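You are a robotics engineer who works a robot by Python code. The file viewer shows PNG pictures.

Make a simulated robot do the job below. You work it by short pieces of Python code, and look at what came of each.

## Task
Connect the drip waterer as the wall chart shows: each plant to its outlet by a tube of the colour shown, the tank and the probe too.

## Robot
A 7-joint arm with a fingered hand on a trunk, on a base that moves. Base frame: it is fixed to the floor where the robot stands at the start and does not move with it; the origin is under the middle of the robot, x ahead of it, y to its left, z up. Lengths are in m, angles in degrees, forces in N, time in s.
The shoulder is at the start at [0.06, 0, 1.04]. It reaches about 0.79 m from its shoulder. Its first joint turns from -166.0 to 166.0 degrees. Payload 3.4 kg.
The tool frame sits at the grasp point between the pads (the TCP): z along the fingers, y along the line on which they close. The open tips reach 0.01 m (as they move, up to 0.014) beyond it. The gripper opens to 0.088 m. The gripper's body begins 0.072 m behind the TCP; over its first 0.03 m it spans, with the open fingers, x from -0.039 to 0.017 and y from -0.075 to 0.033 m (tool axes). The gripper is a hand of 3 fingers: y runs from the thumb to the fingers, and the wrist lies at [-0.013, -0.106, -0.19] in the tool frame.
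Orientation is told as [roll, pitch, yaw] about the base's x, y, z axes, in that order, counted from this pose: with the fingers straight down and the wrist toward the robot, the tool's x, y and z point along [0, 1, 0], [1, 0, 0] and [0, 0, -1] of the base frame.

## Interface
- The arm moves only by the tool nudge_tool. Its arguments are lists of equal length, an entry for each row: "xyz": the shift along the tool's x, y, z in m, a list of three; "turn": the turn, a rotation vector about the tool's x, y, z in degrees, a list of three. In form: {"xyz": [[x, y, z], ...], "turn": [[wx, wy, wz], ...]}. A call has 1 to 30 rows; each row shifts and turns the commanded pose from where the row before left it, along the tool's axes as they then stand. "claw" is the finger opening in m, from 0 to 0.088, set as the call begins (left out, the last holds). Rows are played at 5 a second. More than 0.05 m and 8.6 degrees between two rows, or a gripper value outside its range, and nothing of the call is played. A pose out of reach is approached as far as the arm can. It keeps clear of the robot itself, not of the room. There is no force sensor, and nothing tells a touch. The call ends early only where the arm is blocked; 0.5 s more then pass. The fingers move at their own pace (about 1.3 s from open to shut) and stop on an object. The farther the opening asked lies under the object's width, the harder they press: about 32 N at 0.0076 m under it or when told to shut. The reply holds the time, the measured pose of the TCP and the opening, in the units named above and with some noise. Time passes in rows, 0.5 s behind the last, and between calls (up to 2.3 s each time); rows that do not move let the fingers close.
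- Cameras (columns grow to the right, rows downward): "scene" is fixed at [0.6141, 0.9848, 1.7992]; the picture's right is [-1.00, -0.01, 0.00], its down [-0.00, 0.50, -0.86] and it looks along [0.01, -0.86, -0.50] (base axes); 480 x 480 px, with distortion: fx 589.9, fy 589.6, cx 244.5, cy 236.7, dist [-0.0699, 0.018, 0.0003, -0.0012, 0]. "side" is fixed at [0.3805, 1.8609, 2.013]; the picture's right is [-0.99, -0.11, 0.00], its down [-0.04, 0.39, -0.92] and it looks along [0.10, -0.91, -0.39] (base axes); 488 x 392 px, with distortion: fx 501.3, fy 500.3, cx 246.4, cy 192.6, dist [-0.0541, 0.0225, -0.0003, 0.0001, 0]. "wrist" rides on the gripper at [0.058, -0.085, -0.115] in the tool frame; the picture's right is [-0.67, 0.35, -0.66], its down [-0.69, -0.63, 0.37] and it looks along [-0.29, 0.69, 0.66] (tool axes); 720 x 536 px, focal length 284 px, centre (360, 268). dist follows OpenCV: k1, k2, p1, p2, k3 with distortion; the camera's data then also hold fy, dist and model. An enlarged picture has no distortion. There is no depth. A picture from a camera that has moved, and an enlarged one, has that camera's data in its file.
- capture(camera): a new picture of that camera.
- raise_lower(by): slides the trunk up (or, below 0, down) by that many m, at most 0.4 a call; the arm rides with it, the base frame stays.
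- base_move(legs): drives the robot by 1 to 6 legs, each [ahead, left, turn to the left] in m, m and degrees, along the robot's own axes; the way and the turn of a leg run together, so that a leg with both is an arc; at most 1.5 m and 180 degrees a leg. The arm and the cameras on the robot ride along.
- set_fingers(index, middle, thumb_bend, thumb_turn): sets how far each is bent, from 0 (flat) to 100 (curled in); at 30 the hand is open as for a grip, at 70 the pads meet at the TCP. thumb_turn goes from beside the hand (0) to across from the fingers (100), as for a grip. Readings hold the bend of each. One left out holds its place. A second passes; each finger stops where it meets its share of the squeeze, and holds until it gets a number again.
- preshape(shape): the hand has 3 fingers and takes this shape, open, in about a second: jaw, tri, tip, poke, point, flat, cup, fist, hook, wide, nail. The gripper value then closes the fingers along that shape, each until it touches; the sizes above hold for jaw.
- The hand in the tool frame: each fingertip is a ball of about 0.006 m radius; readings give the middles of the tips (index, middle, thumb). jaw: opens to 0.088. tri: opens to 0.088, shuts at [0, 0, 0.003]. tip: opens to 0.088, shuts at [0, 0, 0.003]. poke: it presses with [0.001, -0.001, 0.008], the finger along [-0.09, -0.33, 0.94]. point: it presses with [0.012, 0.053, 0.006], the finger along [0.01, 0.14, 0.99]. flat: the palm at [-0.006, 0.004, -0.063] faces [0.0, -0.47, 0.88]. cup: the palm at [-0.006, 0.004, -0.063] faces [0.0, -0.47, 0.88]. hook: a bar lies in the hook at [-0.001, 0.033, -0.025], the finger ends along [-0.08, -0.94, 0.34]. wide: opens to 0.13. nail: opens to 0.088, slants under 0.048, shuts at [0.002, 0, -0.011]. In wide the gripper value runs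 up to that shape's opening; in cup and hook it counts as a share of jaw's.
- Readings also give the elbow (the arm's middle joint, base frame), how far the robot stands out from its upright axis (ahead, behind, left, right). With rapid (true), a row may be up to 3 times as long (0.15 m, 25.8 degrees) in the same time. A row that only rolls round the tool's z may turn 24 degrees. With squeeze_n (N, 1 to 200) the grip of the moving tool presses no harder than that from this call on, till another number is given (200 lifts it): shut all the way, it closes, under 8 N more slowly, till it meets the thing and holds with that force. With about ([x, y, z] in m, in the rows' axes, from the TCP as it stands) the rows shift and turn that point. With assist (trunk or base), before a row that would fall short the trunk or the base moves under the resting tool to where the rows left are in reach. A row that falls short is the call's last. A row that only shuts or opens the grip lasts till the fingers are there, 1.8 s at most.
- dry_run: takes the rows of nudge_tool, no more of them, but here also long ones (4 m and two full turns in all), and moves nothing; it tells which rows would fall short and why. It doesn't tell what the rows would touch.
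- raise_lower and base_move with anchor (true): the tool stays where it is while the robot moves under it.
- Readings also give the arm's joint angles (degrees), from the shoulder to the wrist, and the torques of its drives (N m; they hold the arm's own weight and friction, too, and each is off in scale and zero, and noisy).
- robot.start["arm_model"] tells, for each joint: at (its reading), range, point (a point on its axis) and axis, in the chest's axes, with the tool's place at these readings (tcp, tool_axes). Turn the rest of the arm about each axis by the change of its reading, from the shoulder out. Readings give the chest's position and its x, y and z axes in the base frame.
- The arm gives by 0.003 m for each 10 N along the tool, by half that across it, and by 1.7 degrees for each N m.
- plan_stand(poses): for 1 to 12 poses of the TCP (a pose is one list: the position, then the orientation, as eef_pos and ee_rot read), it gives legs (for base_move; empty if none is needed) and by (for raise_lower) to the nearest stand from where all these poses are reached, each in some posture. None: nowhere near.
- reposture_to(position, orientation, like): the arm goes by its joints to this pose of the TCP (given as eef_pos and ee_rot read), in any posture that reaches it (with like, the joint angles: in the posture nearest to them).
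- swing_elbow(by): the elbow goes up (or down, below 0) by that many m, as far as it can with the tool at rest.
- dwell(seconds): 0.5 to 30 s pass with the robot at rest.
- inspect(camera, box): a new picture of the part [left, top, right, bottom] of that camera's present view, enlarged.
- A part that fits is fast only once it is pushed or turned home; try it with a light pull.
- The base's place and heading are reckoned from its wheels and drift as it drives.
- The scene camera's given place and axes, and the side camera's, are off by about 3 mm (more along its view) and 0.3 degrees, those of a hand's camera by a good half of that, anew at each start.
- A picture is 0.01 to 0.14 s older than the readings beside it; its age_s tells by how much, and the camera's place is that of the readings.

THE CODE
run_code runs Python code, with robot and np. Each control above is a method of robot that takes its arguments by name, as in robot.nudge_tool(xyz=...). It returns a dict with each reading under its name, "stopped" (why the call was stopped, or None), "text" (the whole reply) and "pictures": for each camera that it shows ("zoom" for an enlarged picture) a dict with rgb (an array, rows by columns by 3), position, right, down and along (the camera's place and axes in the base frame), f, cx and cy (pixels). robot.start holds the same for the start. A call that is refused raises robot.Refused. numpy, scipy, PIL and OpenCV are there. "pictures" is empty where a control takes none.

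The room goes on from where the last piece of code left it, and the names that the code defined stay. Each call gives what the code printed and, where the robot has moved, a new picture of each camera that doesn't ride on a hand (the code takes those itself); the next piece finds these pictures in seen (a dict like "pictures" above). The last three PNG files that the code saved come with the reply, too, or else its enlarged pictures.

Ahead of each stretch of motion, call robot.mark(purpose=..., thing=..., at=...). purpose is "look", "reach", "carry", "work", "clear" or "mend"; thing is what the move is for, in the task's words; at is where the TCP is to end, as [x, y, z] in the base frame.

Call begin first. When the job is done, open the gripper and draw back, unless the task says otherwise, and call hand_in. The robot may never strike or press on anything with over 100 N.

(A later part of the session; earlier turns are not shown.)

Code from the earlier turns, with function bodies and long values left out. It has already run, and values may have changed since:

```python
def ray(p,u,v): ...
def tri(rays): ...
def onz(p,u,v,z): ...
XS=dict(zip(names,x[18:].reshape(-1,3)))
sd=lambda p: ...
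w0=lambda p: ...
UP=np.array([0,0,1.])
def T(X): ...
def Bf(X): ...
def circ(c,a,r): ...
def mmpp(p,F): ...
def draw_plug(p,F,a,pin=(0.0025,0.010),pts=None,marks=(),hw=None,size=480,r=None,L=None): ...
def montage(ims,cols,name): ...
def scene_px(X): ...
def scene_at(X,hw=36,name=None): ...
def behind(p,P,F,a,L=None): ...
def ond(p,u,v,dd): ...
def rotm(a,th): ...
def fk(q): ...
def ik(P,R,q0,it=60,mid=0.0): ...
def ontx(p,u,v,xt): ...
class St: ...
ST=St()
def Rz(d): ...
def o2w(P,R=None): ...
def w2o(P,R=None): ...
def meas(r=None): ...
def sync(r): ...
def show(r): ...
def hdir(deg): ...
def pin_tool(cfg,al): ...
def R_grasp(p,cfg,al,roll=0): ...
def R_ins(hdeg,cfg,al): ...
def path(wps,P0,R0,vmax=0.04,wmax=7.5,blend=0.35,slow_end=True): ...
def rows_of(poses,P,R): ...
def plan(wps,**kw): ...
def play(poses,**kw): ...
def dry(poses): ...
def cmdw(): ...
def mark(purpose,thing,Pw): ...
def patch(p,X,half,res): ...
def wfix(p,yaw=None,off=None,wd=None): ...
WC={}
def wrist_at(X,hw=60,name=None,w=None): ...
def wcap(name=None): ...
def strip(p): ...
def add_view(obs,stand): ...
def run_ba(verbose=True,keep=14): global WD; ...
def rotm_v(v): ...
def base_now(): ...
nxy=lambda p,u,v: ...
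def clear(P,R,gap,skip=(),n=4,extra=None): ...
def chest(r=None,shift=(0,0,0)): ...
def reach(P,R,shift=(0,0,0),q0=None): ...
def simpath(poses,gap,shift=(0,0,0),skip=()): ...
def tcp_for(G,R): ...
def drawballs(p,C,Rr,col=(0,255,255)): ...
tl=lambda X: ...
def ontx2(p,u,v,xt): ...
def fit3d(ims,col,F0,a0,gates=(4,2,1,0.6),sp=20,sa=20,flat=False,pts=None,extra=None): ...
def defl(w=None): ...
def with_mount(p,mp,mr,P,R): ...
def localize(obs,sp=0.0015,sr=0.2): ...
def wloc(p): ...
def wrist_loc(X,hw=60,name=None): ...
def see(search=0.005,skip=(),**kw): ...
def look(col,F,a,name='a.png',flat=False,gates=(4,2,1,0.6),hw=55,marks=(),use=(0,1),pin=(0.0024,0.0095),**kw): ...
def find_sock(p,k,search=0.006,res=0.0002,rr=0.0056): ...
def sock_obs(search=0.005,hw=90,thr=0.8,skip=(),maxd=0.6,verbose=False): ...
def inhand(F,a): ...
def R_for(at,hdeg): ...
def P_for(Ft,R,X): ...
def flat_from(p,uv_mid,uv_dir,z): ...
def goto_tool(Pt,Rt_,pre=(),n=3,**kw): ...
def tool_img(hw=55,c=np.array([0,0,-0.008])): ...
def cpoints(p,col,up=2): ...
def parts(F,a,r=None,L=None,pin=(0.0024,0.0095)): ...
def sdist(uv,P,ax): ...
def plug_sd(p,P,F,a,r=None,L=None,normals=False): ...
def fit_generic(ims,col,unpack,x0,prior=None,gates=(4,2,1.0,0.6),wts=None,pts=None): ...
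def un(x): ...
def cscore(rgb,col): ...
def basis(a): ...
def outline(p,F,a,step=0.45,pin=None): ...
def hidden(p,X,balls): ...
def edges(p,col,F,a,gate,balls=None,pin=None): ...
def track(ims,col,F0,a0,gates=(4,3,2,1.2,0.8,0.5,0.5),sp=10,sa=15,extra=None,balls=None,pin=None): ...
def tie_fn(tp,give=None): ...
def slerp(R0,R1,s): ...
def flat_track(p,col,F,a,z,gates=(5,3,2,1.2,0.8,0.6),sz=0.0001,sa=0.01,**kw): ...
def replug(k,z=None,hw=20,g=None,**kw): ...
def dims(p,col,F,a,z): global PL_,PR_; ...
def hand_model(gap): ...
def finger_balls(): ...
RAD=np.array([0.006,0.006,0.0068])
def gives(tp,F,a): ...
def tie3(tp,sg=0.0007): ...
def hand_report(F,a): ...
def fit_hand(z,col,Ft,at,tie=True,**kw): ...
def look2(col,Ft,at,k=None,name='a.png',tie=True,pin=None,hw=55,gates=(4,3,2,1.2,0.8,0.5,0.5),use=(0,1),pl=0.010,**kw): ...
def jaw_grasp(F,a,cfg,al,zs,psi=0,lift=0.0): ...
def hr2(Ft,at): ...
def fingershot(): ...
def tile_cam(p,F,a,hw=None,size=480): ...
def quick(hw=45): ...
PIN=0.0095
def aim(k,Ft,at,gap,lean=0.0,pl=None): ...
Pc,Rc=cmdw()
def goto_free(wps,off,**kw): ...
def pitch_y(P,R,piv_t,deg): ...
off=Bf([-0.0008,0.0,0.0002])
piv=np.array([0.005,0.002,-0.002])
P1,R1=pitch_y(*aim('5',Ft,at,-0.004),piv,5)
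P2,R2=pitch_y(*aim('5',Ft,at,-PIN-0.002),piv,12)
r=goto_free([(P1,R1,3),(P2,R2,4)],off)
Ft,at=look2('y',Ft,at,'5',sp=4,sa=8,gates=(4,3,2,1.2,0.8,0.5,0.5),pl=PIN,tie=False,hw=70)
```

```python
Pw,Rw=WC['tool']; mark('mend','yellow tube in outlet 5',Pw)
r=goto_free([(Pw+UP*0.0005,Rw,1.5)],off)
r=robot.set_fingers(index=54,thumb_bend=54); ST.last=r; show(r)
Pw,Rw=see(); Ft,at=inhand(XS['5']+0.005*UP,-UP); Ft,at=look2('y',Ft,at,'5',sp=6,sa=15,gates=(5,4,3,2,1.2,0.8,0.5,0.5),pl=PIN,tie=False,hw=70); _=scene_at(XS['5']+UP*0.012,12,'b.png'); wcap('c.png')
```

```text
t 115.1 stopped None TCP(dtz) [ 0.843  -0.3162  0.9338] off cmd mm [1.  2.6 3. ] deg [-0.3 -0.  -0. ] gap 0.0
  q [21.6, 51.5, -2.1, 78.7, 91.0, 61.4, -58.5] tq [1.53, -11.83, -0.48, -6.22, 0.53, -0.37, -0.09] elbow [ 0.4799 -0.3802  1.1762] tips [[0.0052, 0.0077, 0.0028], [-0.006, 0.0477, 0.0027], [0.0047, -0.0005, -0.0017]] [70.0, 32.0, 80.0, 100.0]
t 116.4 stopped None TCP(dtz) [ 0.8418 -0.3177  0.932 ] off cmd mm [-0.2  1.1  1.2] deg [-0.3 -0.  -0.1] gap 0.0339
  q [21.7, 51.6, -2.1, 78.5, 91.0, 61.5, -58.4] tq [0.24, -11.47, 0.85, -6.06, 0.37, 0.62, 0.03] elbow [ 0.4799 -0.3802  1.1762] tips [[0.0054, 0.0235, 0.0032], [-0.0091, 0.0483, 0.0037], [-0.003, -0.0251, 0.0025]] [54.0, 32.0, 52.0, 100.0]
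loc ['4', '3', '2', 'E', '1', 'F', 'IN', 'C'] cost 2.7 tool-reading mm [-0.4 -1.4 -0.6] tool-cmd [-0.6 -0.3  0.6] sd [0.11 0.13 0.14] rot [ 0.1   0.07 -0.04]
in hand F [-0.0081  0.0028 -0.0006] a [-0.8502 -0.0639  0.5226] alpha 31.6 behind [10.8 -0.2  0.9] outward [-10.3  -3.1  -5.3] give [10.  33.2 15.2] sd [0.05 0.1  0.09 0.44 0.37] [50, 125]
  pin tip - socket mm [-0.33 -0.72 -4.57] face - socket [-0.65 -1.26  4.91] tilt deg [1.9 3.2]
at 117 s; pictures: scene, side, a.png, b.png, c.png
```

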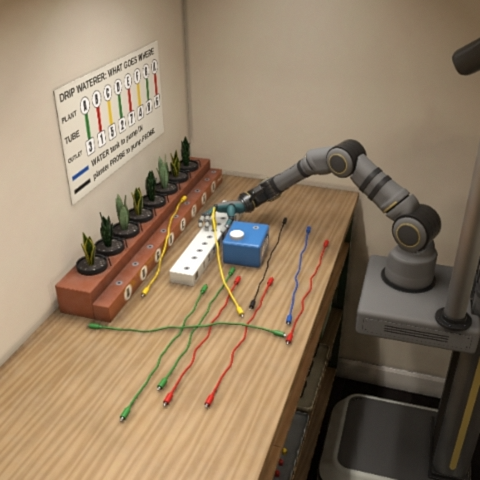

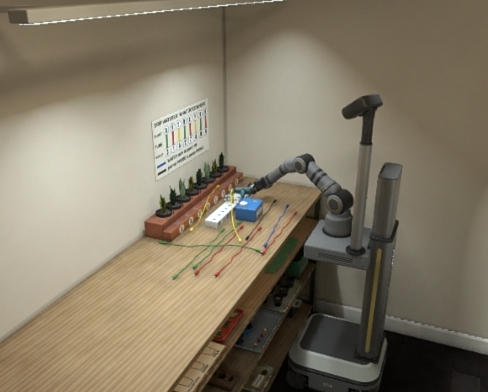

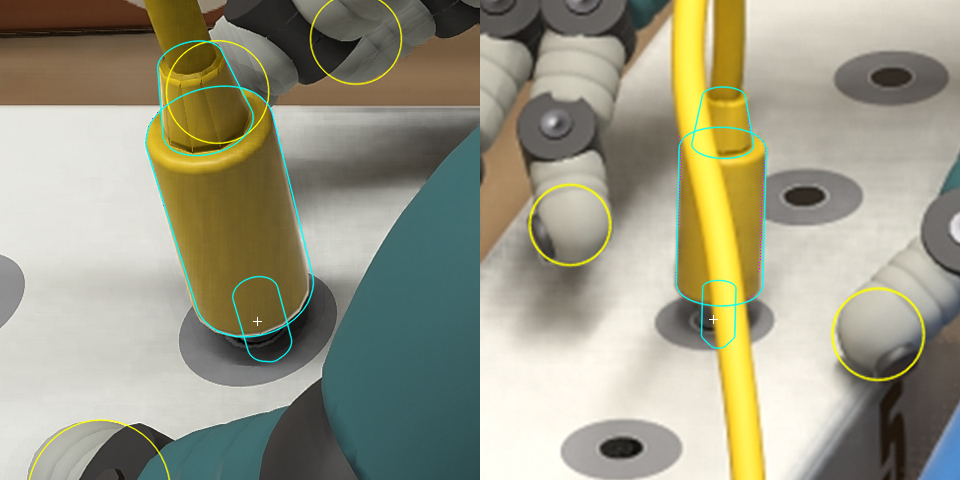

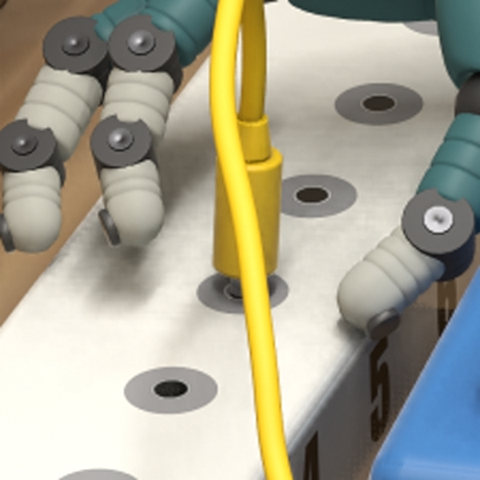

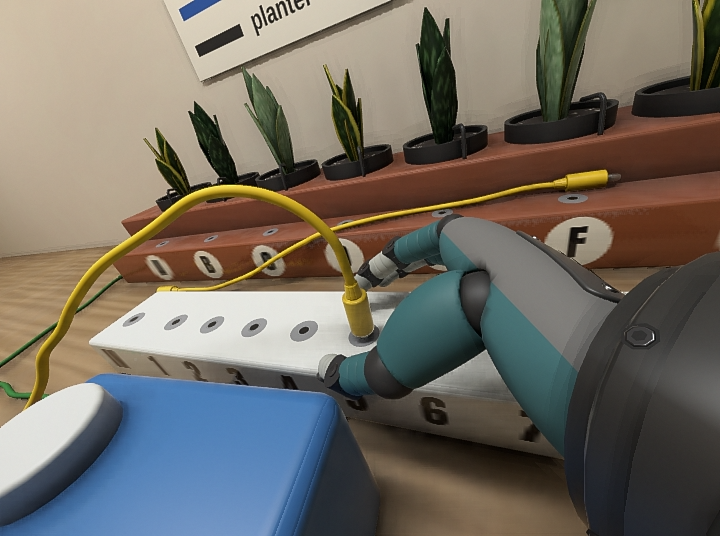

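```python
F,a=Pw+Rw@Ft,Rw@at
R=R_ins(84,-1,45); TG=np.array([-0.0015,0,0.003]); G=F-0.016*a; P=G-R@TG; print(clear(P-0.005*UP,R,0.008,n=5),reach(P,R))
mark('mend','yellow tube in outlet 5',P); r=goto_tool(P,R,pre=[(Pw+UP*0.008,slerp(Rw,R,0.3),1.5)],n=2.5)
r=play([(ST.P,ST.R)],claw=0.024)
Pw,Rw=see(); Ft,at=inhand(F,a); Ft,at=look2('y',Ft,at,'5',sp=2,sa=5,gates=(2,1.2,0.8,0.5,0.5),pl=PIN,tie=False,hw=70)
```

```text
[('mtip-pump', 4.1), ('mid-pump', 7.0), ('ttip-pump', 9.7), ('itip-pump', 14.0), ('thumb-pump', 15.6)] (np.float64(0.483), [13, 43, -10, 80, 78, 51, -47], 0.0)
t 118.3 stopped None TCP(dtz) [ 0.844  -0.3242  0.9437] off cmd mm [-0.5  1.1  0.3] deg [ 0.2 -0.1  0.1] gap 0.0338
  q [13.4, 43.0, -9.5, 79.8, 77.4, 51.0, -47.1] tq [-0.09, -11.37, 0.02, -6.52, 0.29, 0.27, 0.01] elbow [ 0.4657 -0.3447  1.2085] tips [[0.0054, 0.0235, 0.0032], [-0.0091, 0.0483, 0.0037], [-0.003, -0.0251, 0.0025]] [54.0, 32.0, 52.0, 100.0]
t 119.9 stopped None TCP(dtz) [ 0.8445 -0.3241  0.9452] off cmd mm [0.  1.2 1.8] deg [-0.2  0.   0.3] gap 0.024
  q [13.3, 43.0, -9.5, 79.8, 77.4, 50.8, -47.3] tq [0.22, -11.09, 0.11, -6.65, 0.34, 0.35, 0.02] elbow [ 0.4657 -0.3447  1.2085] tips [[0.0045, 0.0145, 0.0023], [-0.0089, 0.0174, 0.0037], [0.0011, -0.0139, 0.0016]] [64.0, 60.0, 60.0, 100.0]
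loc ['7', '4', '3', '2', '1', 'E', 'F', 'D', 'IN', 'G', 'C', 'B', 'A'] cost 4.4 tool-reading mm [-1.4 -1.8 -1.4] tool-cmd [-1.4 -0.6  0.4] sd [0.06 0.08 0.1 ] rot [ 0.1   0.06 -0.01]
in hand F [-0.0117  0.0012  0.0152] a [-0.6585  0.0278  0.752 ] alpha 48.8 behind [20. 10. 19.] outward [-3.7  5.5 -0.7] give [1.8 4.8 1.3] sd [0.05 0.13 0.11 0.6  0.47] [42, 115]
  pin tip - socket mm [-0.32 -0.6  -4.6 ] face - socket [-0.65 -1.2   4.87] tilt deg [2.  3.6]
at 120 s; pictures: scene, side, a.png
```

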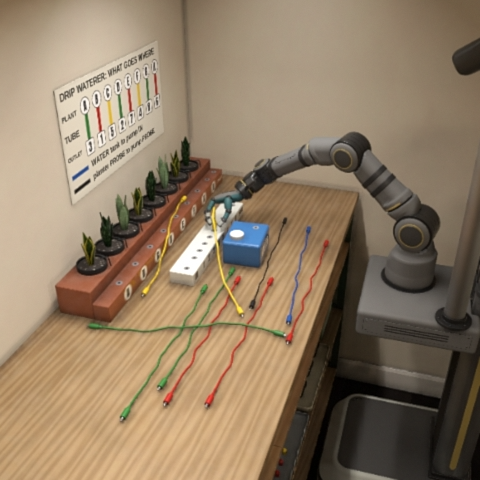

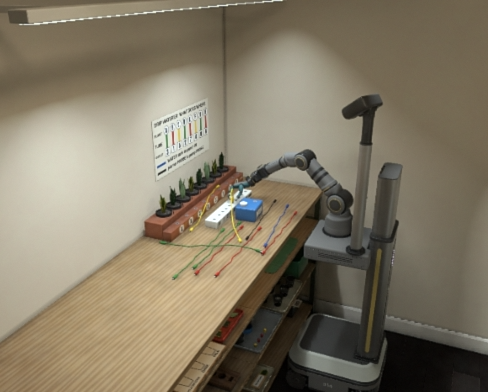

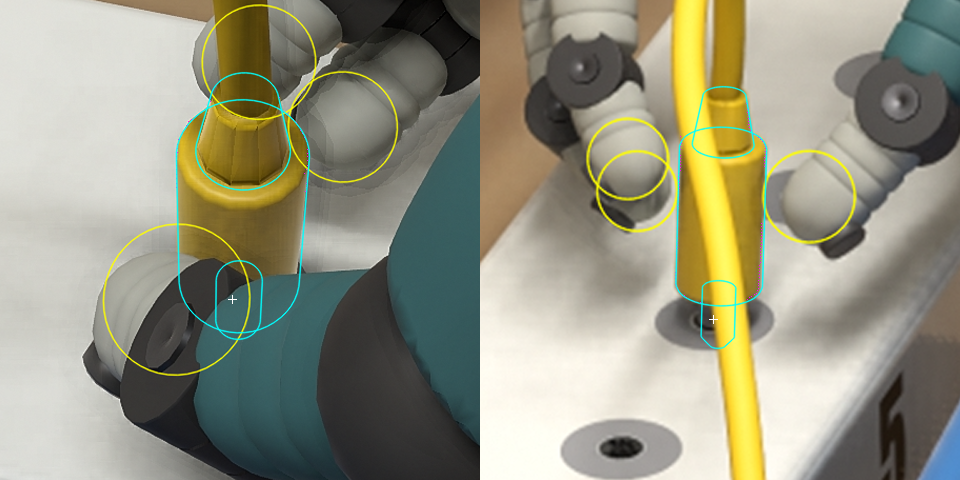

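```python
r=play([(ST.P,ST.R)]*3,claw=0.0,squeeze_n=22)
Pc,Rc=cmdw(); mark('work','yellow tube into outlet 5',Pc-0.005*UP)
r=play(plan([(Pc-0.008*UP+Bf([0.0006,0.0012,0]),Rc,5)]))
Pw,Rw=see(); Ft,at=inhand(XS['5']+0.001*UP,-UP); Ft,at=look2('y',Ft,at,'5',sp=4,sa=8,gates=(4,3,2,1.2,0.8,0.5,0.5),pl=PIN,tie=False,hw=70); _=scene_at(XS['5']+UP*0.012,12,'b.png')
```

```text
t 122.0 stopped None TCP(dtz) [ 0.8446 -0.3237  0.9451] off cmd mm [0.2 1.6 1.7] deg [-0.3 -0.   0.2] gap 0.0063
  q [13.3, 43.0, -9.5, 79.8, 77.4, 50.7, -47.3] tq [0.78, -10.15, -0.32, -5.79, 0.08, 0.22, -0.02] elbow [ 0.4657 -0.3447  1.2085] tips [[0.0035, 0.0076, 0.0025], [-0.0102, 0.0104, 0.0029], [0.0004, -0.0095, 0.0014]] [70.0, 67.0, 67.0, 100.0]
t 123.7 stopped None TCP(dtz) [ 0.8449 -0.3244  0.9432] off cmd mm [-0.2 -0.3  7.8] deg [-0.4 -0.5 -0. ] gap 0.0052
  q [13.4, 43.4, -9.2, 79.8, 78.0, 50.4, -48.0] tq [0.26, -4.5, -0.05, -0.47, -1.09, -0.33, -0.35] elbow [ 0.4682 -0.3452  1.2082] tips [[0.0055, 0.0053, 0.0034], [-0.0103, 0.0089, 0.0034], [0.0014, -0.0078, 0.0022]] [70.0, 68.0, 67.0, 100.0]
loc ['7', '4', '3', '2', '1', 'D', 'F', 'G'] cost 1.3 tool-reading mm [-0.9 -0.9 -0.6] tool-cmd [-1.1 -1.2  7.2] sd [0.08 0.1  0.12] rot [ 0.03  0.07 -0.12]
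in hand F [-0.0114  0.0008  0.0133] a [-0.5744  0.0331  0.8179] alpha 54.9 behind [17.6  8.4 16.7] outward [-8.2  4.8 -4.1] give [-2.9 -2.9 -4.3] sd [0.08 0.28 0.19 1.37 0.85] [18, 58]
  pin tip - socket mm [ 0.35 -0.13 -4.12] face - socket [-0.19 -1.72  5.23] tilt deg [3.3 9.6]
at 124 s; pictures: scene, side, a.png, b.png
```

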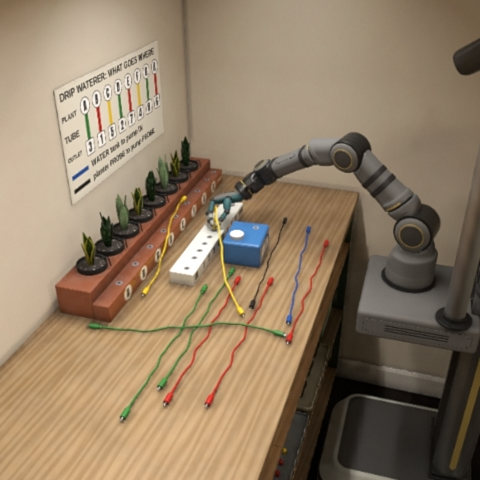

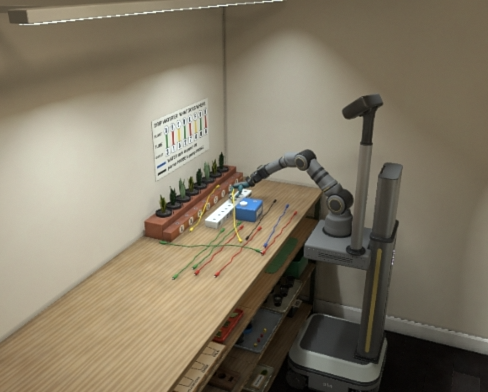

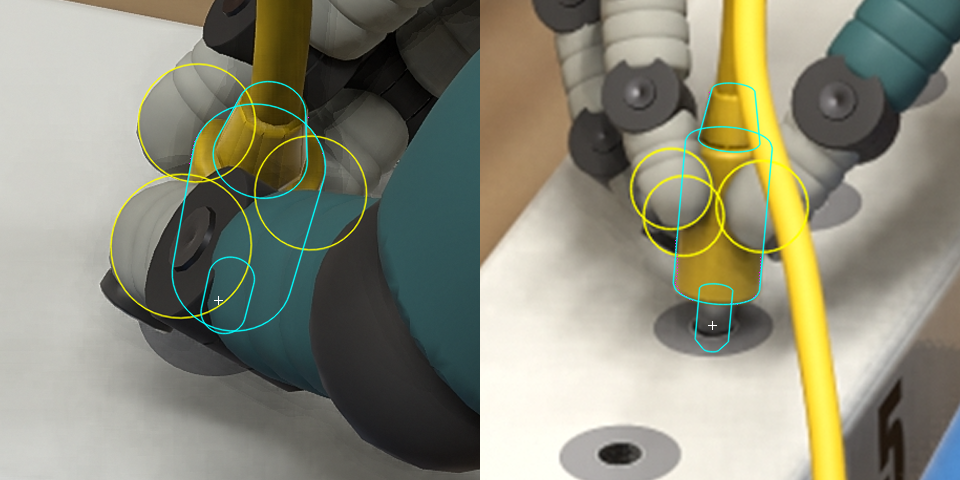

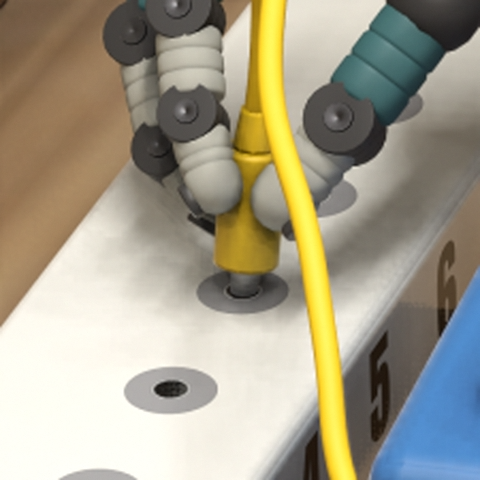

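```python
def force(free,r=None):
    r=r or ST.last; c,Rc=chest(r); p,R,pts,axs=fk(np.array(r['joint angles'])); J=np.cross(axs,p-pts)
    f=np.linalg.lstsq(J,-(np.array(r['joint torques'])-free),rcond=None)[0]; return np.round(T(Rc@f),1)
free5=np.array([0.1,-11.2,0.06,-6.6,0.3,0.3,0.0]); print('force on hand',force(free5))
Pc,Rc=cmdw(); r=play(plan([(Pc+Bf([0.001,0.0042,0]),Rc,4)])); print('force on hand',force(free5))
Pw,Rw=see(); Ft,at=inhand(XS['5']+0.003*UP,-UP); Ft,at=look2('y',Ft,at,'5',sp=4,sa=8,gates=(4,3,2,1.2,0.8,0.5,0.5),pl=PIN,tie=False,hw=70); _=scene_at(XS['5']+UP*0.012,12,'b.png')
```

```text
force on hand [ 5.4 -0.7 11.4]
t 125.0 stopped None TCP(dtz) [ 0.8449 -0.3235  0.9414] off cmd mm [-1.2 -3.6  6. ] deg [-0.5 -0.4 -0. ] gap 0.0053
  q [13.2, 43.3, -9.1, 80.0, 78.0, 49.9, -48.0] tq [-1.78, -6.11, 1.3, -0.57, -0.79, 0.43, -0.2] elbow [ 0.4691 -0.3467  1.2063] tips [[0.0065, 0.0045, 0.0025], [-0.0108, 0.0085, 0.0022], [0.0018, -0.0085, 0.0015]] [71.0, 68.0, 67.0, 100.0]
force on hand [ 7.8 -3.8  8.4]
loc ['7', '4', '3', '2', '1', 'E', 'D', 'F', 'C', 'G', 'B', 'A'] cost 4.2 tool-reading mm [-0.7 -1.  -0. ] tool-cmd [-1.9 -4.6  6. ] sd [0.07 0.08 0.11] rot [0.1  0.05 0.04]
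in hand F [-0.0097 -0.0001  0.0117] a [-0.6984  0.0665  0.7126] alpha 45.6 behind [17.6  5.4 15.9] outward [-5.1  7.5 -1. ] give [-4.8 -0.8 -5.9] sd [0.08 0.45 0.33 1.58 1.26] [6, 57]
  pin tip - socket mm [-0.09 -0.62 -3.16] face - socket [-0.78 -0.63  6.31] tilt deg [4.2 0. ]
at 125 s; pictures: scene, side, a.png, b.png
```

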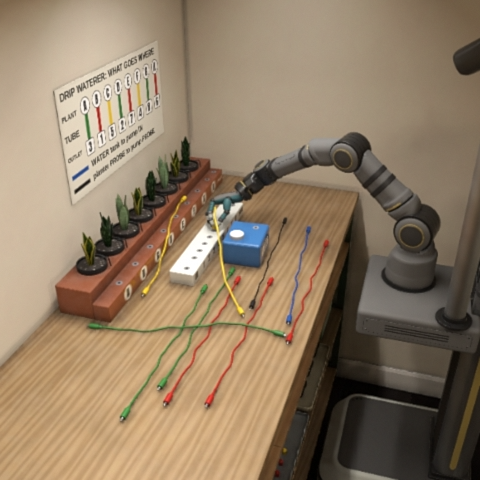

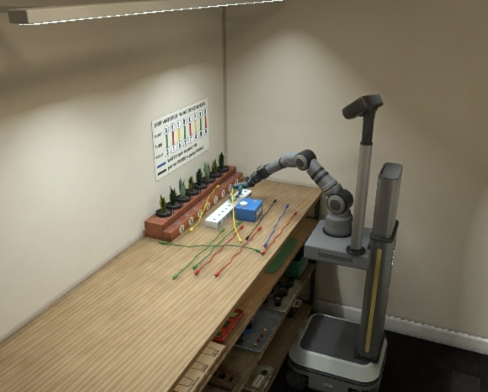

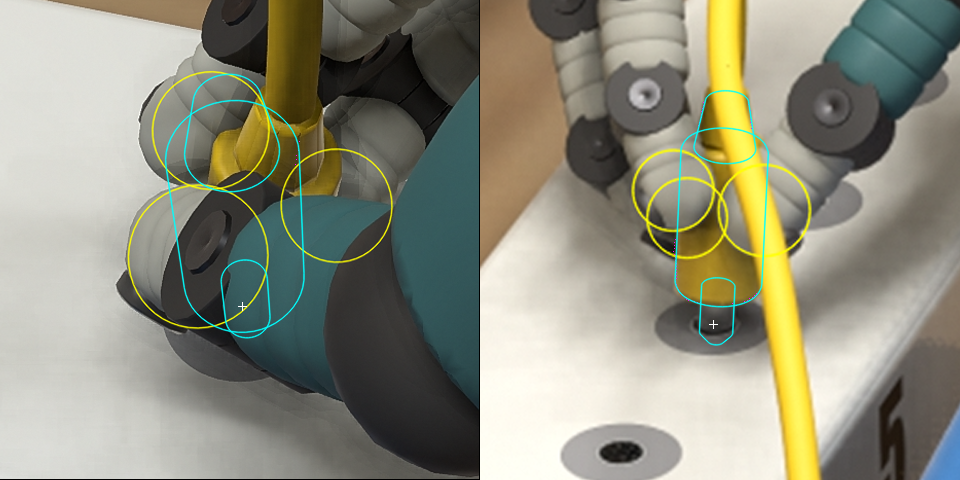

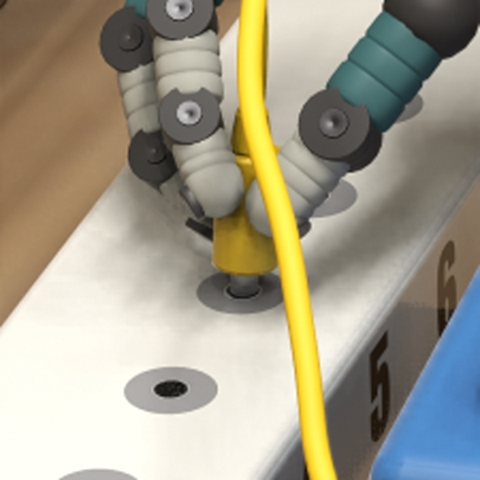

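```python
Pw,Rw=WC['tool']; Pc,Rc=cmdw(); off=Bf([-0.0012,-0.0004,0.0004])
r=goto_free([(Pw+UP*0.0015,Rc,3)],off); print('force on hand',force(free5))
Pw,Rw=see(); s1=scene_at(XS['5']+UP*0.012,12); w1=wrist_loc(XS['5']+UP*0.022,45)
r=play(plan([(cmdw()[0]+UP*0.003,Rc,3)])); print('force on hand',force(free5))
Pw,Rw=see(); s2=scene_at(XS['5']+UP*0.012,12); w2=wrist_loc(XS['5']+UP*0.022,45)
montage([s1['rgb'],s2['rgb'],w1['rgb'][28:508,120:600],w2['rgb'][28:508,120:600]],2,'a.png')
```

```text
t 126.7 stopped None TCP(dtz) [ 0.8459 -0.3244  0.9452] off cmd mm [ 0.5 -0.4  2.7] deg [-0.4 -0.  -0. ] gap 0.0044
  q [13.2, 43.1, -9.3, 79.7, 77.2, 50.5, -47.1] tq [0.04, -11.12, 0.83, -7.05, 0.56, 0.56, 0.09] elbow [ 0.4646 -0.3422  1.2066] tips [[0.0063, 0.0036, 0.0029], [-0.0097, 0.0103, 0.0028], [0.0004, -0.0085, 0.0024]] [71.0, 67.0, 67.0, 100.0]
force on hand [-1.3 -0.7 -0. ]
loc ['7', '4', '3', '2', '1', 'E', 'D', 'F', 'C', 'G', 'B', 'A'] cost 4.5 tool-reading mm [-1.9 -0.2 -1.8] tool-cmd [-1.4 -0.6  1. ] sd [0.07 0.08 0.11] rot [ 0.08  0.18 -0.03]
t 128.3 stopped None TCP(dtz) [ 0.8451 -0.3218  0.9471] off cmd mm [-0.3  2.2  1.6] deg [-0.3 -0.2  0.3] gap 0.0043
  q [13.1, 42.8, -9.2, 79.7, 77.2, 50.6, -46.8] tq [1.84, -11.88, -1.15, -7.25, 0.42, -0.19, 0.01] elbow [ 0.4649 -0.3426  1.2083] tips [[0.004, -0.0013, -0.0006], [-0.0068, 0.0118, 0.0031], [-0.0018, -0.0054, 0.0008]] [73.0, 66.0, 68.0, 100.0]
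force on hand [-0.6  2.9 -1. ]
loc ['7', '4', '3', '2', 'E', 'D', 'F', 'IN', 'C', 'G', 'B', 'A'] cost 4.7 tool-reading mm [-0.6  0.4 -0.6] tool-cmd [-0.8  2.6  1. ] sd [0.06 0.08 0.11] rot [0.18 0.06 0.06]
at 128 s; pictures: scene, side, a.png
```

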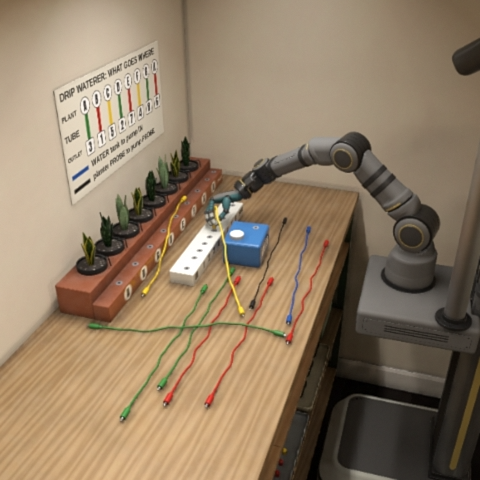

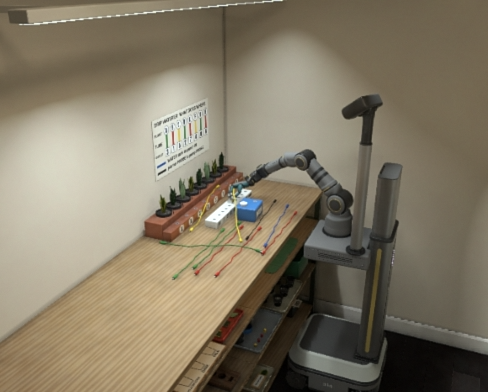

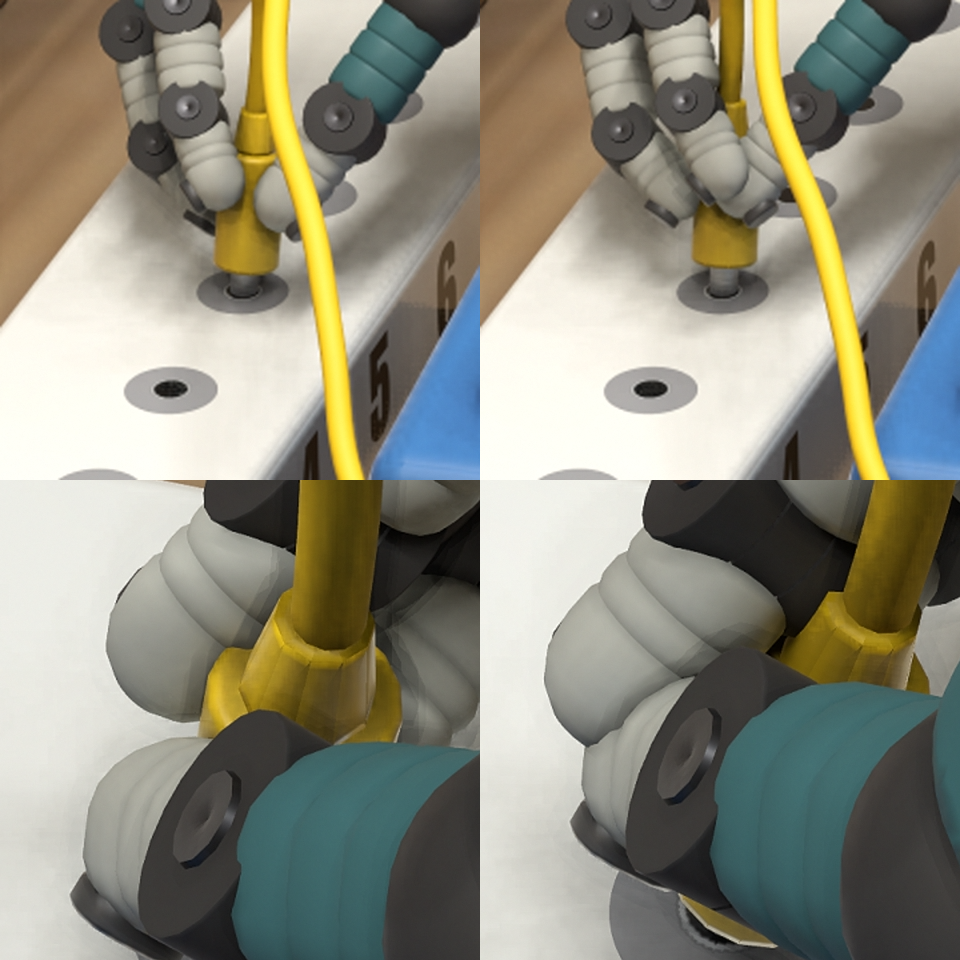

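```python
Pc,Rc=cmdw(); mark('mend','yellow tube in outlet 5',Pc)
r=play(plan([(Pc+Bf([0.0,0.006,-0.0035]),Rc,3)])); print('force on hand',force(free5))
r=play([(ST.P,ST.R)]*2,claw=0.028)
Pw,Rw=see(); Ft,at=inhand(XS['5']+0.005*UP,-UP); Ft,at=look2('y',Ft,at,'5',sp=6,sa=15,gates=(5,4,3,2,1.2,0.8,0.5,0.5),pl=PIN,tie=False,hw=70)
```

```text
t 129.6 stopped None TCP(dtz) [ 0.8452 -0.3145  0.9465] off cmd mm [-0.2  3.6  4.5] deg [-0.3 -0.3  0.4] gap 0.0024
  q [12.8, 42.5, -8.8, 80.5, 77.7, 49.8, -47.4] tq [1.64, -9.05, -1.59, -4.75, -0.16, -0.87, -0.17] elbow [ 0.4671 -0.3383  1.2085] tips [[0.0037, -0.0025, 0.0003], [-0.0081, 0.0081, 0.0021], [-0.0039, 0.001, -0.0009]] [73.0, 69.0, 70.0, 100.0]
force on hand [0.2 2.8 4.3]
t 131.0 stopped None TCP(dtz) [ 0.845  -0.3171  0.9425] off cmd mm [-0.4  1.   0.5] deg [-0.2 -0.1  0.2] gap 0.0263
  q [12.8, 42.7, -8.9, 80.5, 77.6, 49.8, -47.4] tq [0.25, -11.13, 0.15, -6.61, 0.35, 0.32, 0.02] elbow [ 0.4655 -0.3406  1.207 ] tips [[0.0055, 0.0203, 0.0035], [-0.0091, 0.0198, 0.0024], [0.0, -0.02, 0.003]] [58.0, 57.0, 59.0, 100.0]
loc ['4', '2', '1', 'E', 'D', 'F', 'IN', 'C', 'G', 'B', 'A'] cost 4.5 tool-reading mm [-1.3 -1.4  0.2] tool-cmd [-1.7 -0.4  0.7] sd [0.07 0.12 0.13] rot [ 0.02  0.08 -0.  ]
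in hand F [-0.019   0.0009  0.0163] a [-0.4667  0.2442  0.8501] alpha 61.2 behind [17.6 11.8 25.3] outward [-15.3  -2.  -10.3] give [16.4 10.1  5. ] sd [0.17 0.21 0.41 1.22 0.98] [13, 50]
  pin tip - socket mm [  1.88   4.25 -11.08] face - socket [-0.7   1.92 -2.23] tilt deg [15.5 14. ]
at 131 s; pictures: scene, side, a.png
```

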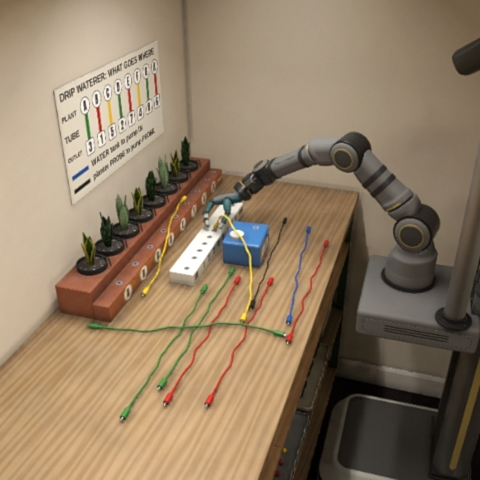

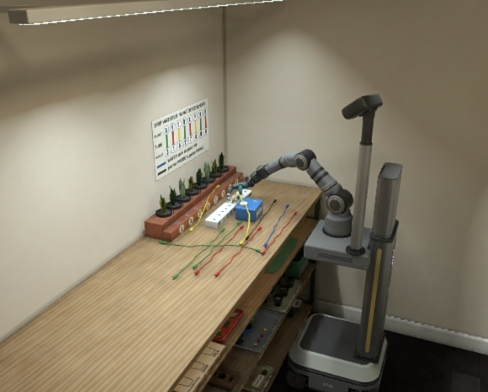

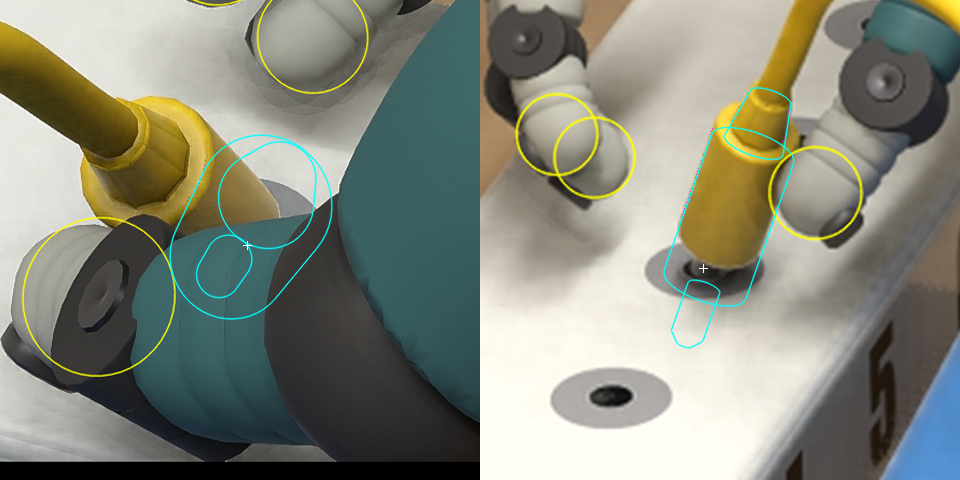

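```python
def in_socket(k,col,guess=None,name='a.png',pl=None,hw=70,pin=None):
    """fit a plug whose pin is in socket k, from several starts"""
    pl=pl or PIN; Pw,Rw=WC['tool']; X=XS[k]; wz=wrist_loc(X+0.018*UP,hw); sz=scene_at(X+0.016*UP,16); WC['wz'],WC['sz']=wz,sz
    tp=Pw+np.array(ST.last['fingertips'])@Rw.T; C,Rr=finger_balls(); balls=(Pw+C@Rw.T,Rr); best=None
    def ex(F,a):
        s=(X[2]-0.002-F[2])/a[2]; return ((F+s*a-X)[:2])/0.0005
    starts=([guess] if guess else [])+[(h,td,tt) for h in(0.001,0.005) for td,tt in((0,0),(12,0),(-12,0),(0,12),(0,-12))]
    for h,td,tt in starts:
        a=Bf([np.tan(np.radians(td)),np.tan(np.radians(tt)),-1]); a/=np.linalg.norm(a); F=X-0.002*UP-(h+0.002)*a
        F,a,u=track([wz,sz],col,F,a,gates=(4,2.5,1.5,0.8,0.5),sp=6,sa=20,extra=ex,balls=balls); sc_=sum(WC['ne'])-1.0*WC['so'].cost
        if best is None or sc_>best[0]: best=(sc_,F,a,u,WC['ne'],WC['sd'])
    _,F,a,u,WC['ne'],WC['sd']=best; ims=[]
    for p,uu in zip((wz,sz),u):
        q=dict(p); q['rgb']=drawballs(p,tp,RAD,(255,255,0)); ims.append(draw_plug(q,F,a,pts=uu,hw=27/mmpp(p,F),marks=[X],pin=pin or (0.0025,pl)))
    montage(ims,2,name); Ft,at=inhand(F,a); hand_report(Ft,at)
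    print('  face - socket',np.round(T(F-X)*1000,2),'tilt deg (pin toward d,t)',np.round(np.degrees(T(a)[:2]),1))
    return F,a
F,a=in_socket('5','y',guess=(0.006,17,-12))
```

```text
in hand F [-0.0159 -0.0008  0.0106] a [-0.6903  0.3404  0.6384] alpha 42.8 behind [12.2  2.9 22.4] outward [-9.3  1.4 -5.2] give [15.9 10.5  0.1] sd [0.1  0.23 0.25 0.83 0.79] [5, 59]
  face - socket [-2.52  0.28  4.  ] tilt deg (pin toward d,t) [19.2 -4.1]
at 131 s; pictures: a.png
```

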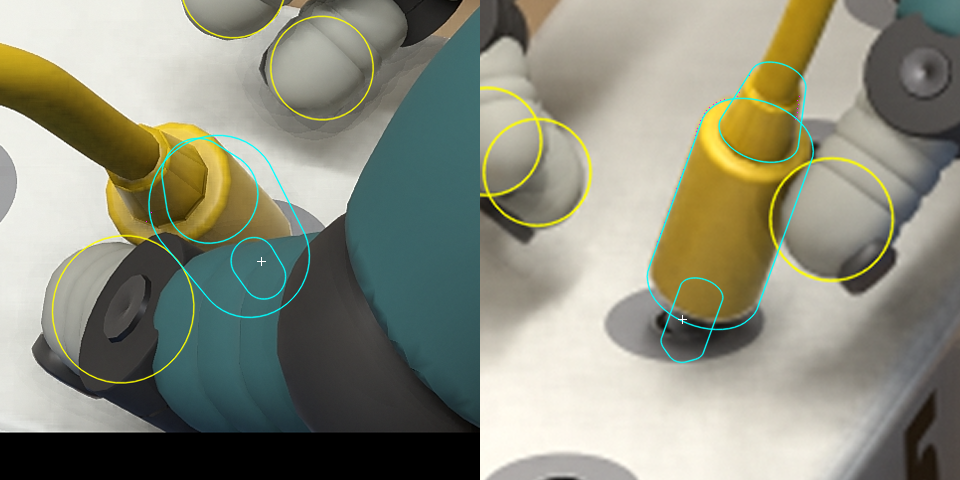

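```python
wz,sz=WC['wz'],WC['sz']; qw=tile_cam(wz,F,a,27/mmpp(wz,F)); qs=tile_cam(sz,F,a,27/mmpp(sz,F))
E,e1=tri([ray(qw,137,163),ray(qs,297,95)]); B,e2=tri([ray(qw,166,185),ray(qs,268,138)]); print(T(E-XS['5'])*1000,e1,T(B-XS['5'])*1000,e2)
a=XS['5']-0.001*UP-B; print(np.linalg.norm(a)); a/=np.linalg.norm(a); F=B+0.024*a
Pw,Rw=WC['tool']; Ft,at=inhand(F,a); Ft,at=look2('y',Ft,at,'5',sp=2,sa=5,gates=(1.5,1.2,0.8,0.5,0.5),pl=PIN,tie=False,hw=70); F,a=Pw+Rw@Ft,Rw@at
```

```text
[-14.8342   7.7033  35.3342] [0.0001791052763415354, 0.00017910527634129264] [-11.1617   6.3103  28.2158] [0.000315468676731249, 0.0003154686767312243]
0.031905550552118474
in hand F [-0.0132 -0.002   0.0095] a [-0.7642  0.36    0.5352] alpha 35.0 behind [ 9.5 -0.9 20.1] outward [-5.8  3.4 -2.3] give [15.6 10.7 -1.5] sd [0.1  0.26 0.22 1.13 1.4 ] [15, 58]
  pin tip - socket mm [-0.35 -0.41 -2.03] face - socket [-3.61  1.47  6.7 ] tilt deg [ 19.6 -11.3]
at 131 s; pictures: a.png
```

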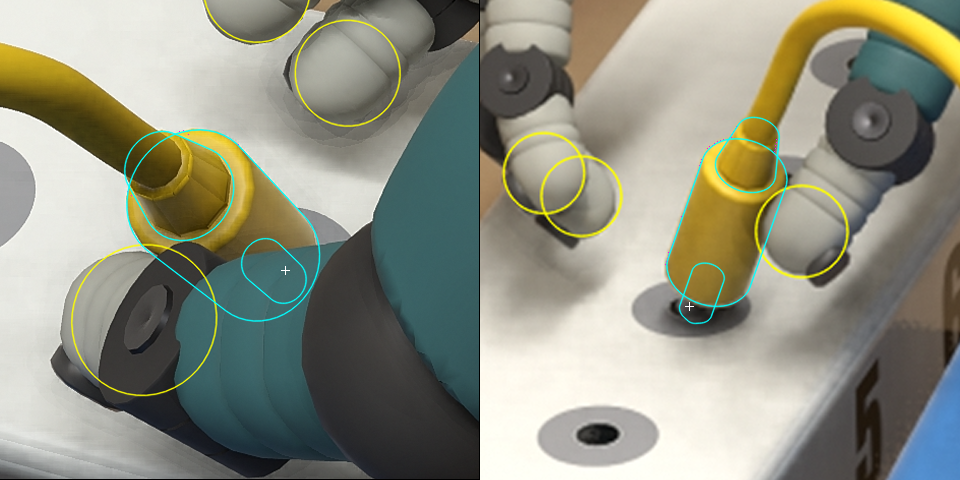

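```python
Pc,Rc=cmdw(); mark('mend','yellow tube in outlet 5',Pc)
r=play(plan([(Pc+Bf([0.001,-0.0025,0.002]),Rc,1.5)]))
r=play([(ST.P,ST.R)]*3,claw=0.0,squeeze_n=15); print(force(free5))
Pw,Rw=see(); F,a=in_socket('5','y',guess=(0.007,0,-10))
```

```text
t 132.0 stopped None TCP(dtz) [ 0.8459 -0.3188  0.9451] off cmd mm [-0.5  1.8  1.1] deg [-0.2 -0.1  0.1] gap 0.0263
  q [13.0, 42.8, -9.1, 79.9, 77.2, 50.1, -46.9] tq [0.46, -10.85, 0.0, -7.04, 0.34, 0.38, 0.09] elbow [ 0.4655 -0.3406  1.207 ] tips [[0.0055, 0.0203, 0.0035], [-0.0091, 0.0198, 0.0024], [0.0, -0.02, 0.003]] [58.0, 57.0, 58.0, 100.0]
t 135.1 stopped None TCP(dtz) [ 0.8458 -0.319   0.9451] off cmd mm [-0.6  1.5  1.1] deg [-0.2 -0.1  0.1] gap 0.0
  q [13.0, 42.9, -9.1, 79.9, 77.2, 50.1, -46.9] tq [0.12, -11.03, 0.23, -6.58, 0.33, 0.35, 0.05] elbow [ 0.4655 -0.3406  1.207 ] tips [[0.006, 0.0, 0.0028], [-0.0082, 0.0, 0.0029], [-0.0008, -0.0023, 0.0017]] [71.0, 72.0, 71.0, 100.0]
[-0.2 -0.2  0.2]
loc ['7', '3', '2', '1', 'E', 'D', 'F', 'IN', 'C', 'G', 'B'] cost 6.8 tool-reading mm [-1.2 -1.7 -0.7] tool-cmd [-1.7 -0.2  0.5] sd [0.07 0.1  0.11] rot [ 0.22  0.01 -0.01]
in hand F [-0.0135 -0.0009  0.0123] a [-0.7486  0.2169  0.6266] alpha 39.9 behind [20.3  9.6 16.4] outward [-5.2  3.8 -0. ] give [ -4.9  -7.6 -11.1] sd [0.29 0.49 0.32 2.11 1.73] [4, 39]
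  face - socket [-1.45  0.94  6.33] tilt deg (pin toward d,t) [11.9 -6.2]
at 135 s; pictures: scene, side, a.png
```

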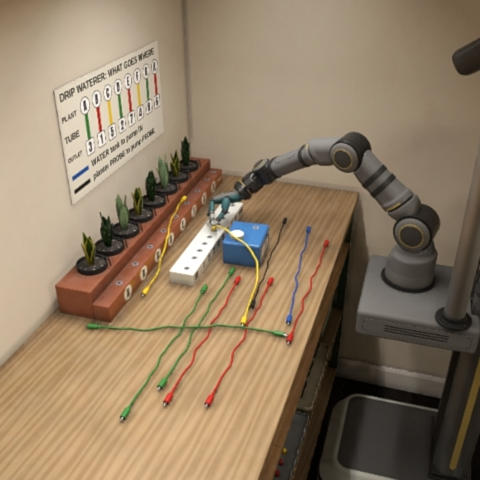

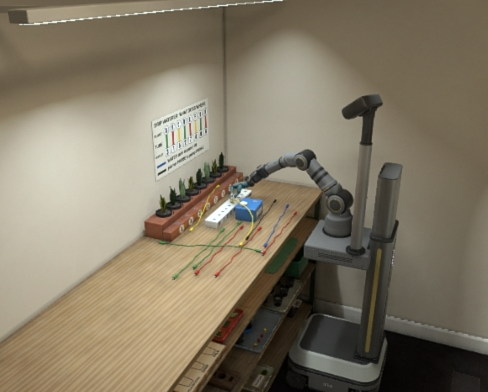

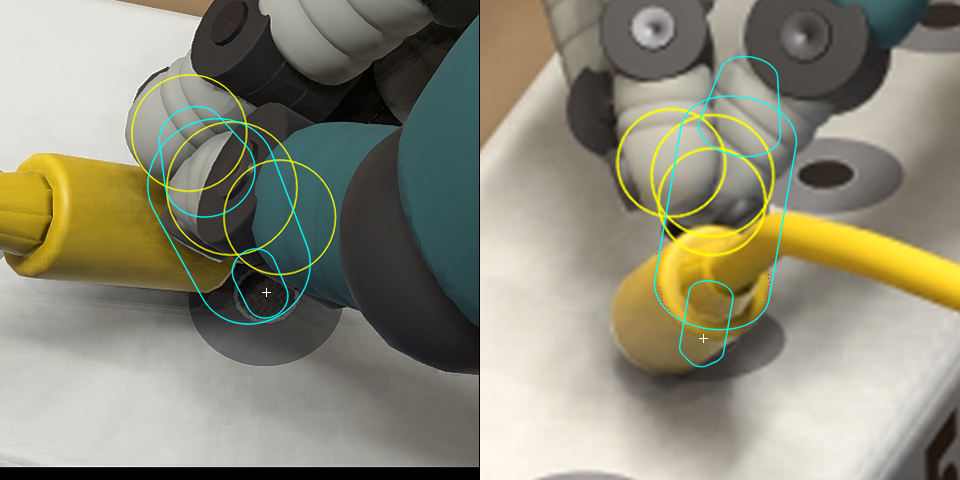

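```python
wz,sz=WC['wz'],WC['sz']; qw=tile_cam(wz,F,a,27/mmpp(wz,F)); qs=tile_cam(sz,F,a,27/mmpp(sz,F))
B,e2=tri([ray(qw,32,215),ray(qs,235,275)]); print(T(B-XS['5'])*1000,e2)
M=onz(qs,175,335,XS['5'][2]+0.006); print(T(M-XS['5'])*1000)
a=M-B; a/=np.linalg.norm(a); F=B+0.024*a; print(T(a))
Pc,Rc=cmdw(); R=R_grasp(hdir(-75),-1,10); mark('mend','yellow tube',F)
ps=plan([(Pc+UP*0.015,Rc,2),(F-0.013*a+UP*0.035,R)]); print(simpath(ps,0.024)); r=play(ps,claw=0.025)
Pw,Rw=see(); Ft,at=inhand(F,a); Ft,at=look2('y',Ft,at,tie=False,sp=6,sa=20,gates=(5,4,3,2,1.2,0.8,0.5,0.5),hw=60); F,a=Pw+Rw@Ft,Rw@at; wcap('b.png')
```

```text
[-10.0307  22.0431  21.5243] [0.00020892333901478916, 0.00020892333901479724]
[ 1.6692 10.8391  6.    ]
[ 0.5215 -0.4993 -0.6919]
(11, [('mtip-pump', 12.9), ('mid-pump', 16.1), ('ttip-pump', 18.8), ('itip-pump', 22.9), ('thumb-tank', 26.7)], [-17, 33, -28, 82, 33, 32, -43], 0.0001)
t 137.9 stopped None TCP(dtz) [ 0.8408 -0.3052  0.9716] off cmd mm [-0.1  0.7  2.8] deg [ 0.1 -0.2  0.2] gap 0.0236
  q [-16.3, 32.9, -26.6, 81.8, 32.0, 32.5, -41.9] tq [0.02, -10.27, -1.14, -6.67, 0.03, -0.49, 0.12] elbow [ 0.434  -0.2618  1.2423] tips [[0.0044, 0.0188, 0.0036], [-0.009, 0.0184, 0.0024], [0.0005, -0.0189, 0.0029]] [58.0, 59.0, 60.0, 100.0]
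loc ['3', '2', '5', '1', '6', 'IN', '7', '8', 'D', 'C'] cost 7.3 tool-reading mm [-1.1 -0.8 -0.6] tool-cmd [-1.1 -0.1  2.2] sd [0.08 0.12 0.09] rot [ 0.4  -0.01 -0.15]
in hand F [-0.0024  0.0058  0.0469] a [-0.5637  0.3437  0.7511] alpha 53.1 behind [31.9 25.4 43.2] outward [20.6 32.  24.1] give [20.3 26.8 13. ] sd [0.49 0.58 0.36 1.44 4.72] [62, 47]
  F [ 0.848  -0.3141  0.9251] a [ 0.5091 -0.5663 -0.6482]
at 138 s; pictures: scene, side, a.png, b.png
```

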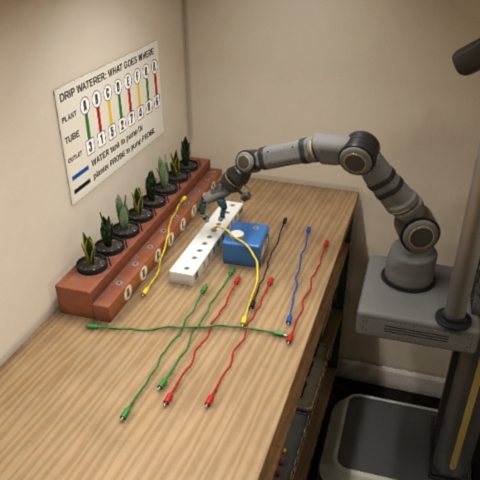

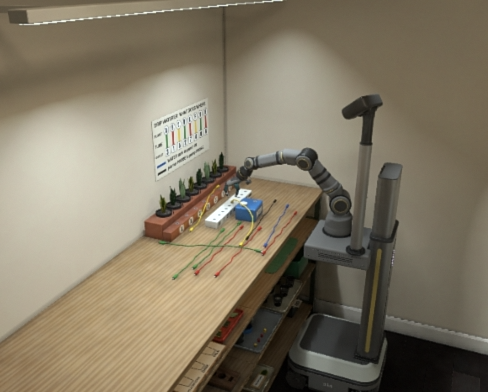

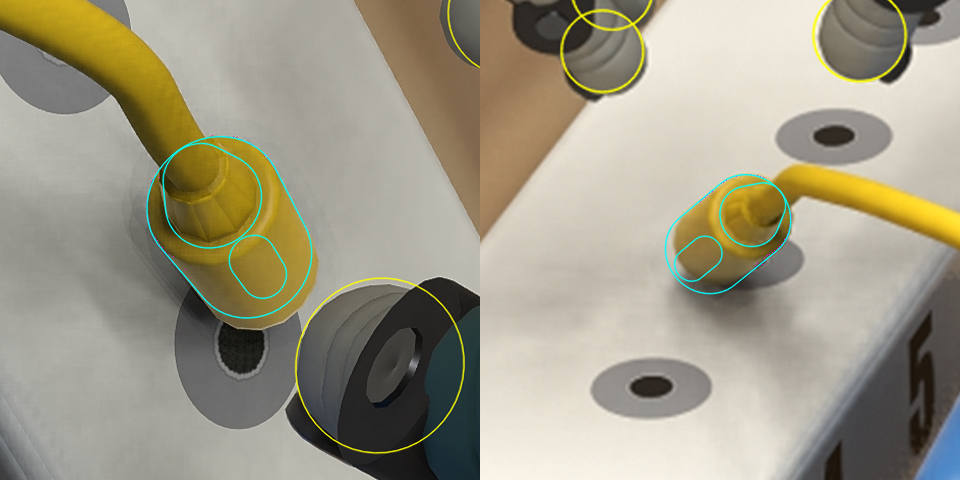

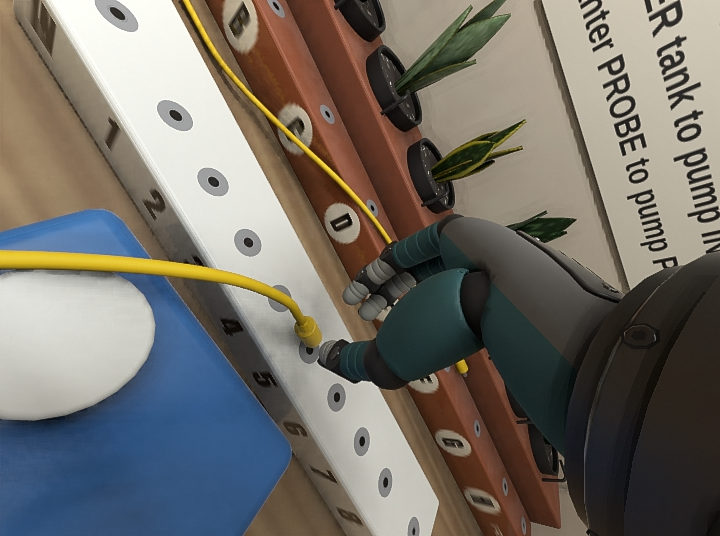

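```python
wz,sz=WC['wz'],WC['sz']; qw=tile_cam(wz,F,a,26/mmpp(wz,F)); qs=tile_cam(sz,F,a,36/mmpp(sz,F))
B,e2=tri([ray(qw,205,196),ray(qs,270,217)]); print(T(B-XS['5'])*1000,e2)
o,d=ray(qw,262,281); bq=o-B; tt=-bq@d+np.sqrt((bq@d)**2-bq@bq+0.024**2); F=o+tt*d; a=(F-B)/0.024; print(T(F-XS['5'])*1000,T(a),'tip z',(F+0.009*a-XS['5'])[2])
F,a,u=track([wz,sz],'y',F,a,gates=(1.2,0.8,0.5),sp=1,sa=3,extra=lambda F,a:[((F+0.008*a-XS['5'])[2]-0.002)/0.0005]); print(T(F-XS['5'])*1000,T(a))
montage([draw_plug(wz,F,a,pts=u[0],hw=26/mmpp(wz,F)),draw_plug(sz,F,a,pts=u[1])],2,'a.png')
for al in(35,45,55):
    R=R_grasp(a,-1,al); P=F-0.0145*a-R@TG; print(al,clear(P,R,0.024,n=5),reach(P,R))
```

```text
[-9.9055 22.7481 20.9561] [0.00016654769808642234, 0.0001665476980860112]
[0.9869 6.4057 7.1618] [ 0.4539 -0.6809 -0.5748] tip z 0.0019888938417762514
[1.6193 6.1584 6.5815] [ 0.4553 -0.6688 -0.5878]
35 [('ttip-pump', 8.3), ('mtip-pump', 8.4), ('itip-pump', 8.9), ('mid-pump', 13.9), ('index-pump', 16.4)] (np.float64(0.505), [4, 41, -10, 72, 45, 49, -69], 0.0)
45 [('itip-pump', 7.7), ('ttip-pump', 8.0), ('mtip-pump', 9.7), ('index-pump', 15.1), ('mid-pump', 15.3)] (np.float64(0.482), [0, 36, -11, 80, 42, 37, -72], 0.0)
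55 [('itip-pump', 6.6), ('ttip-pump', 7.8), ('mtip-pump', 11.0), ('index-pump', 13.7), ('thumb-pump', 15.1)] (np.float64(0.46), [-5, 32, -11, 88, 38, 25, -74], 0.0)
at 138 s; pictures: a.png
```

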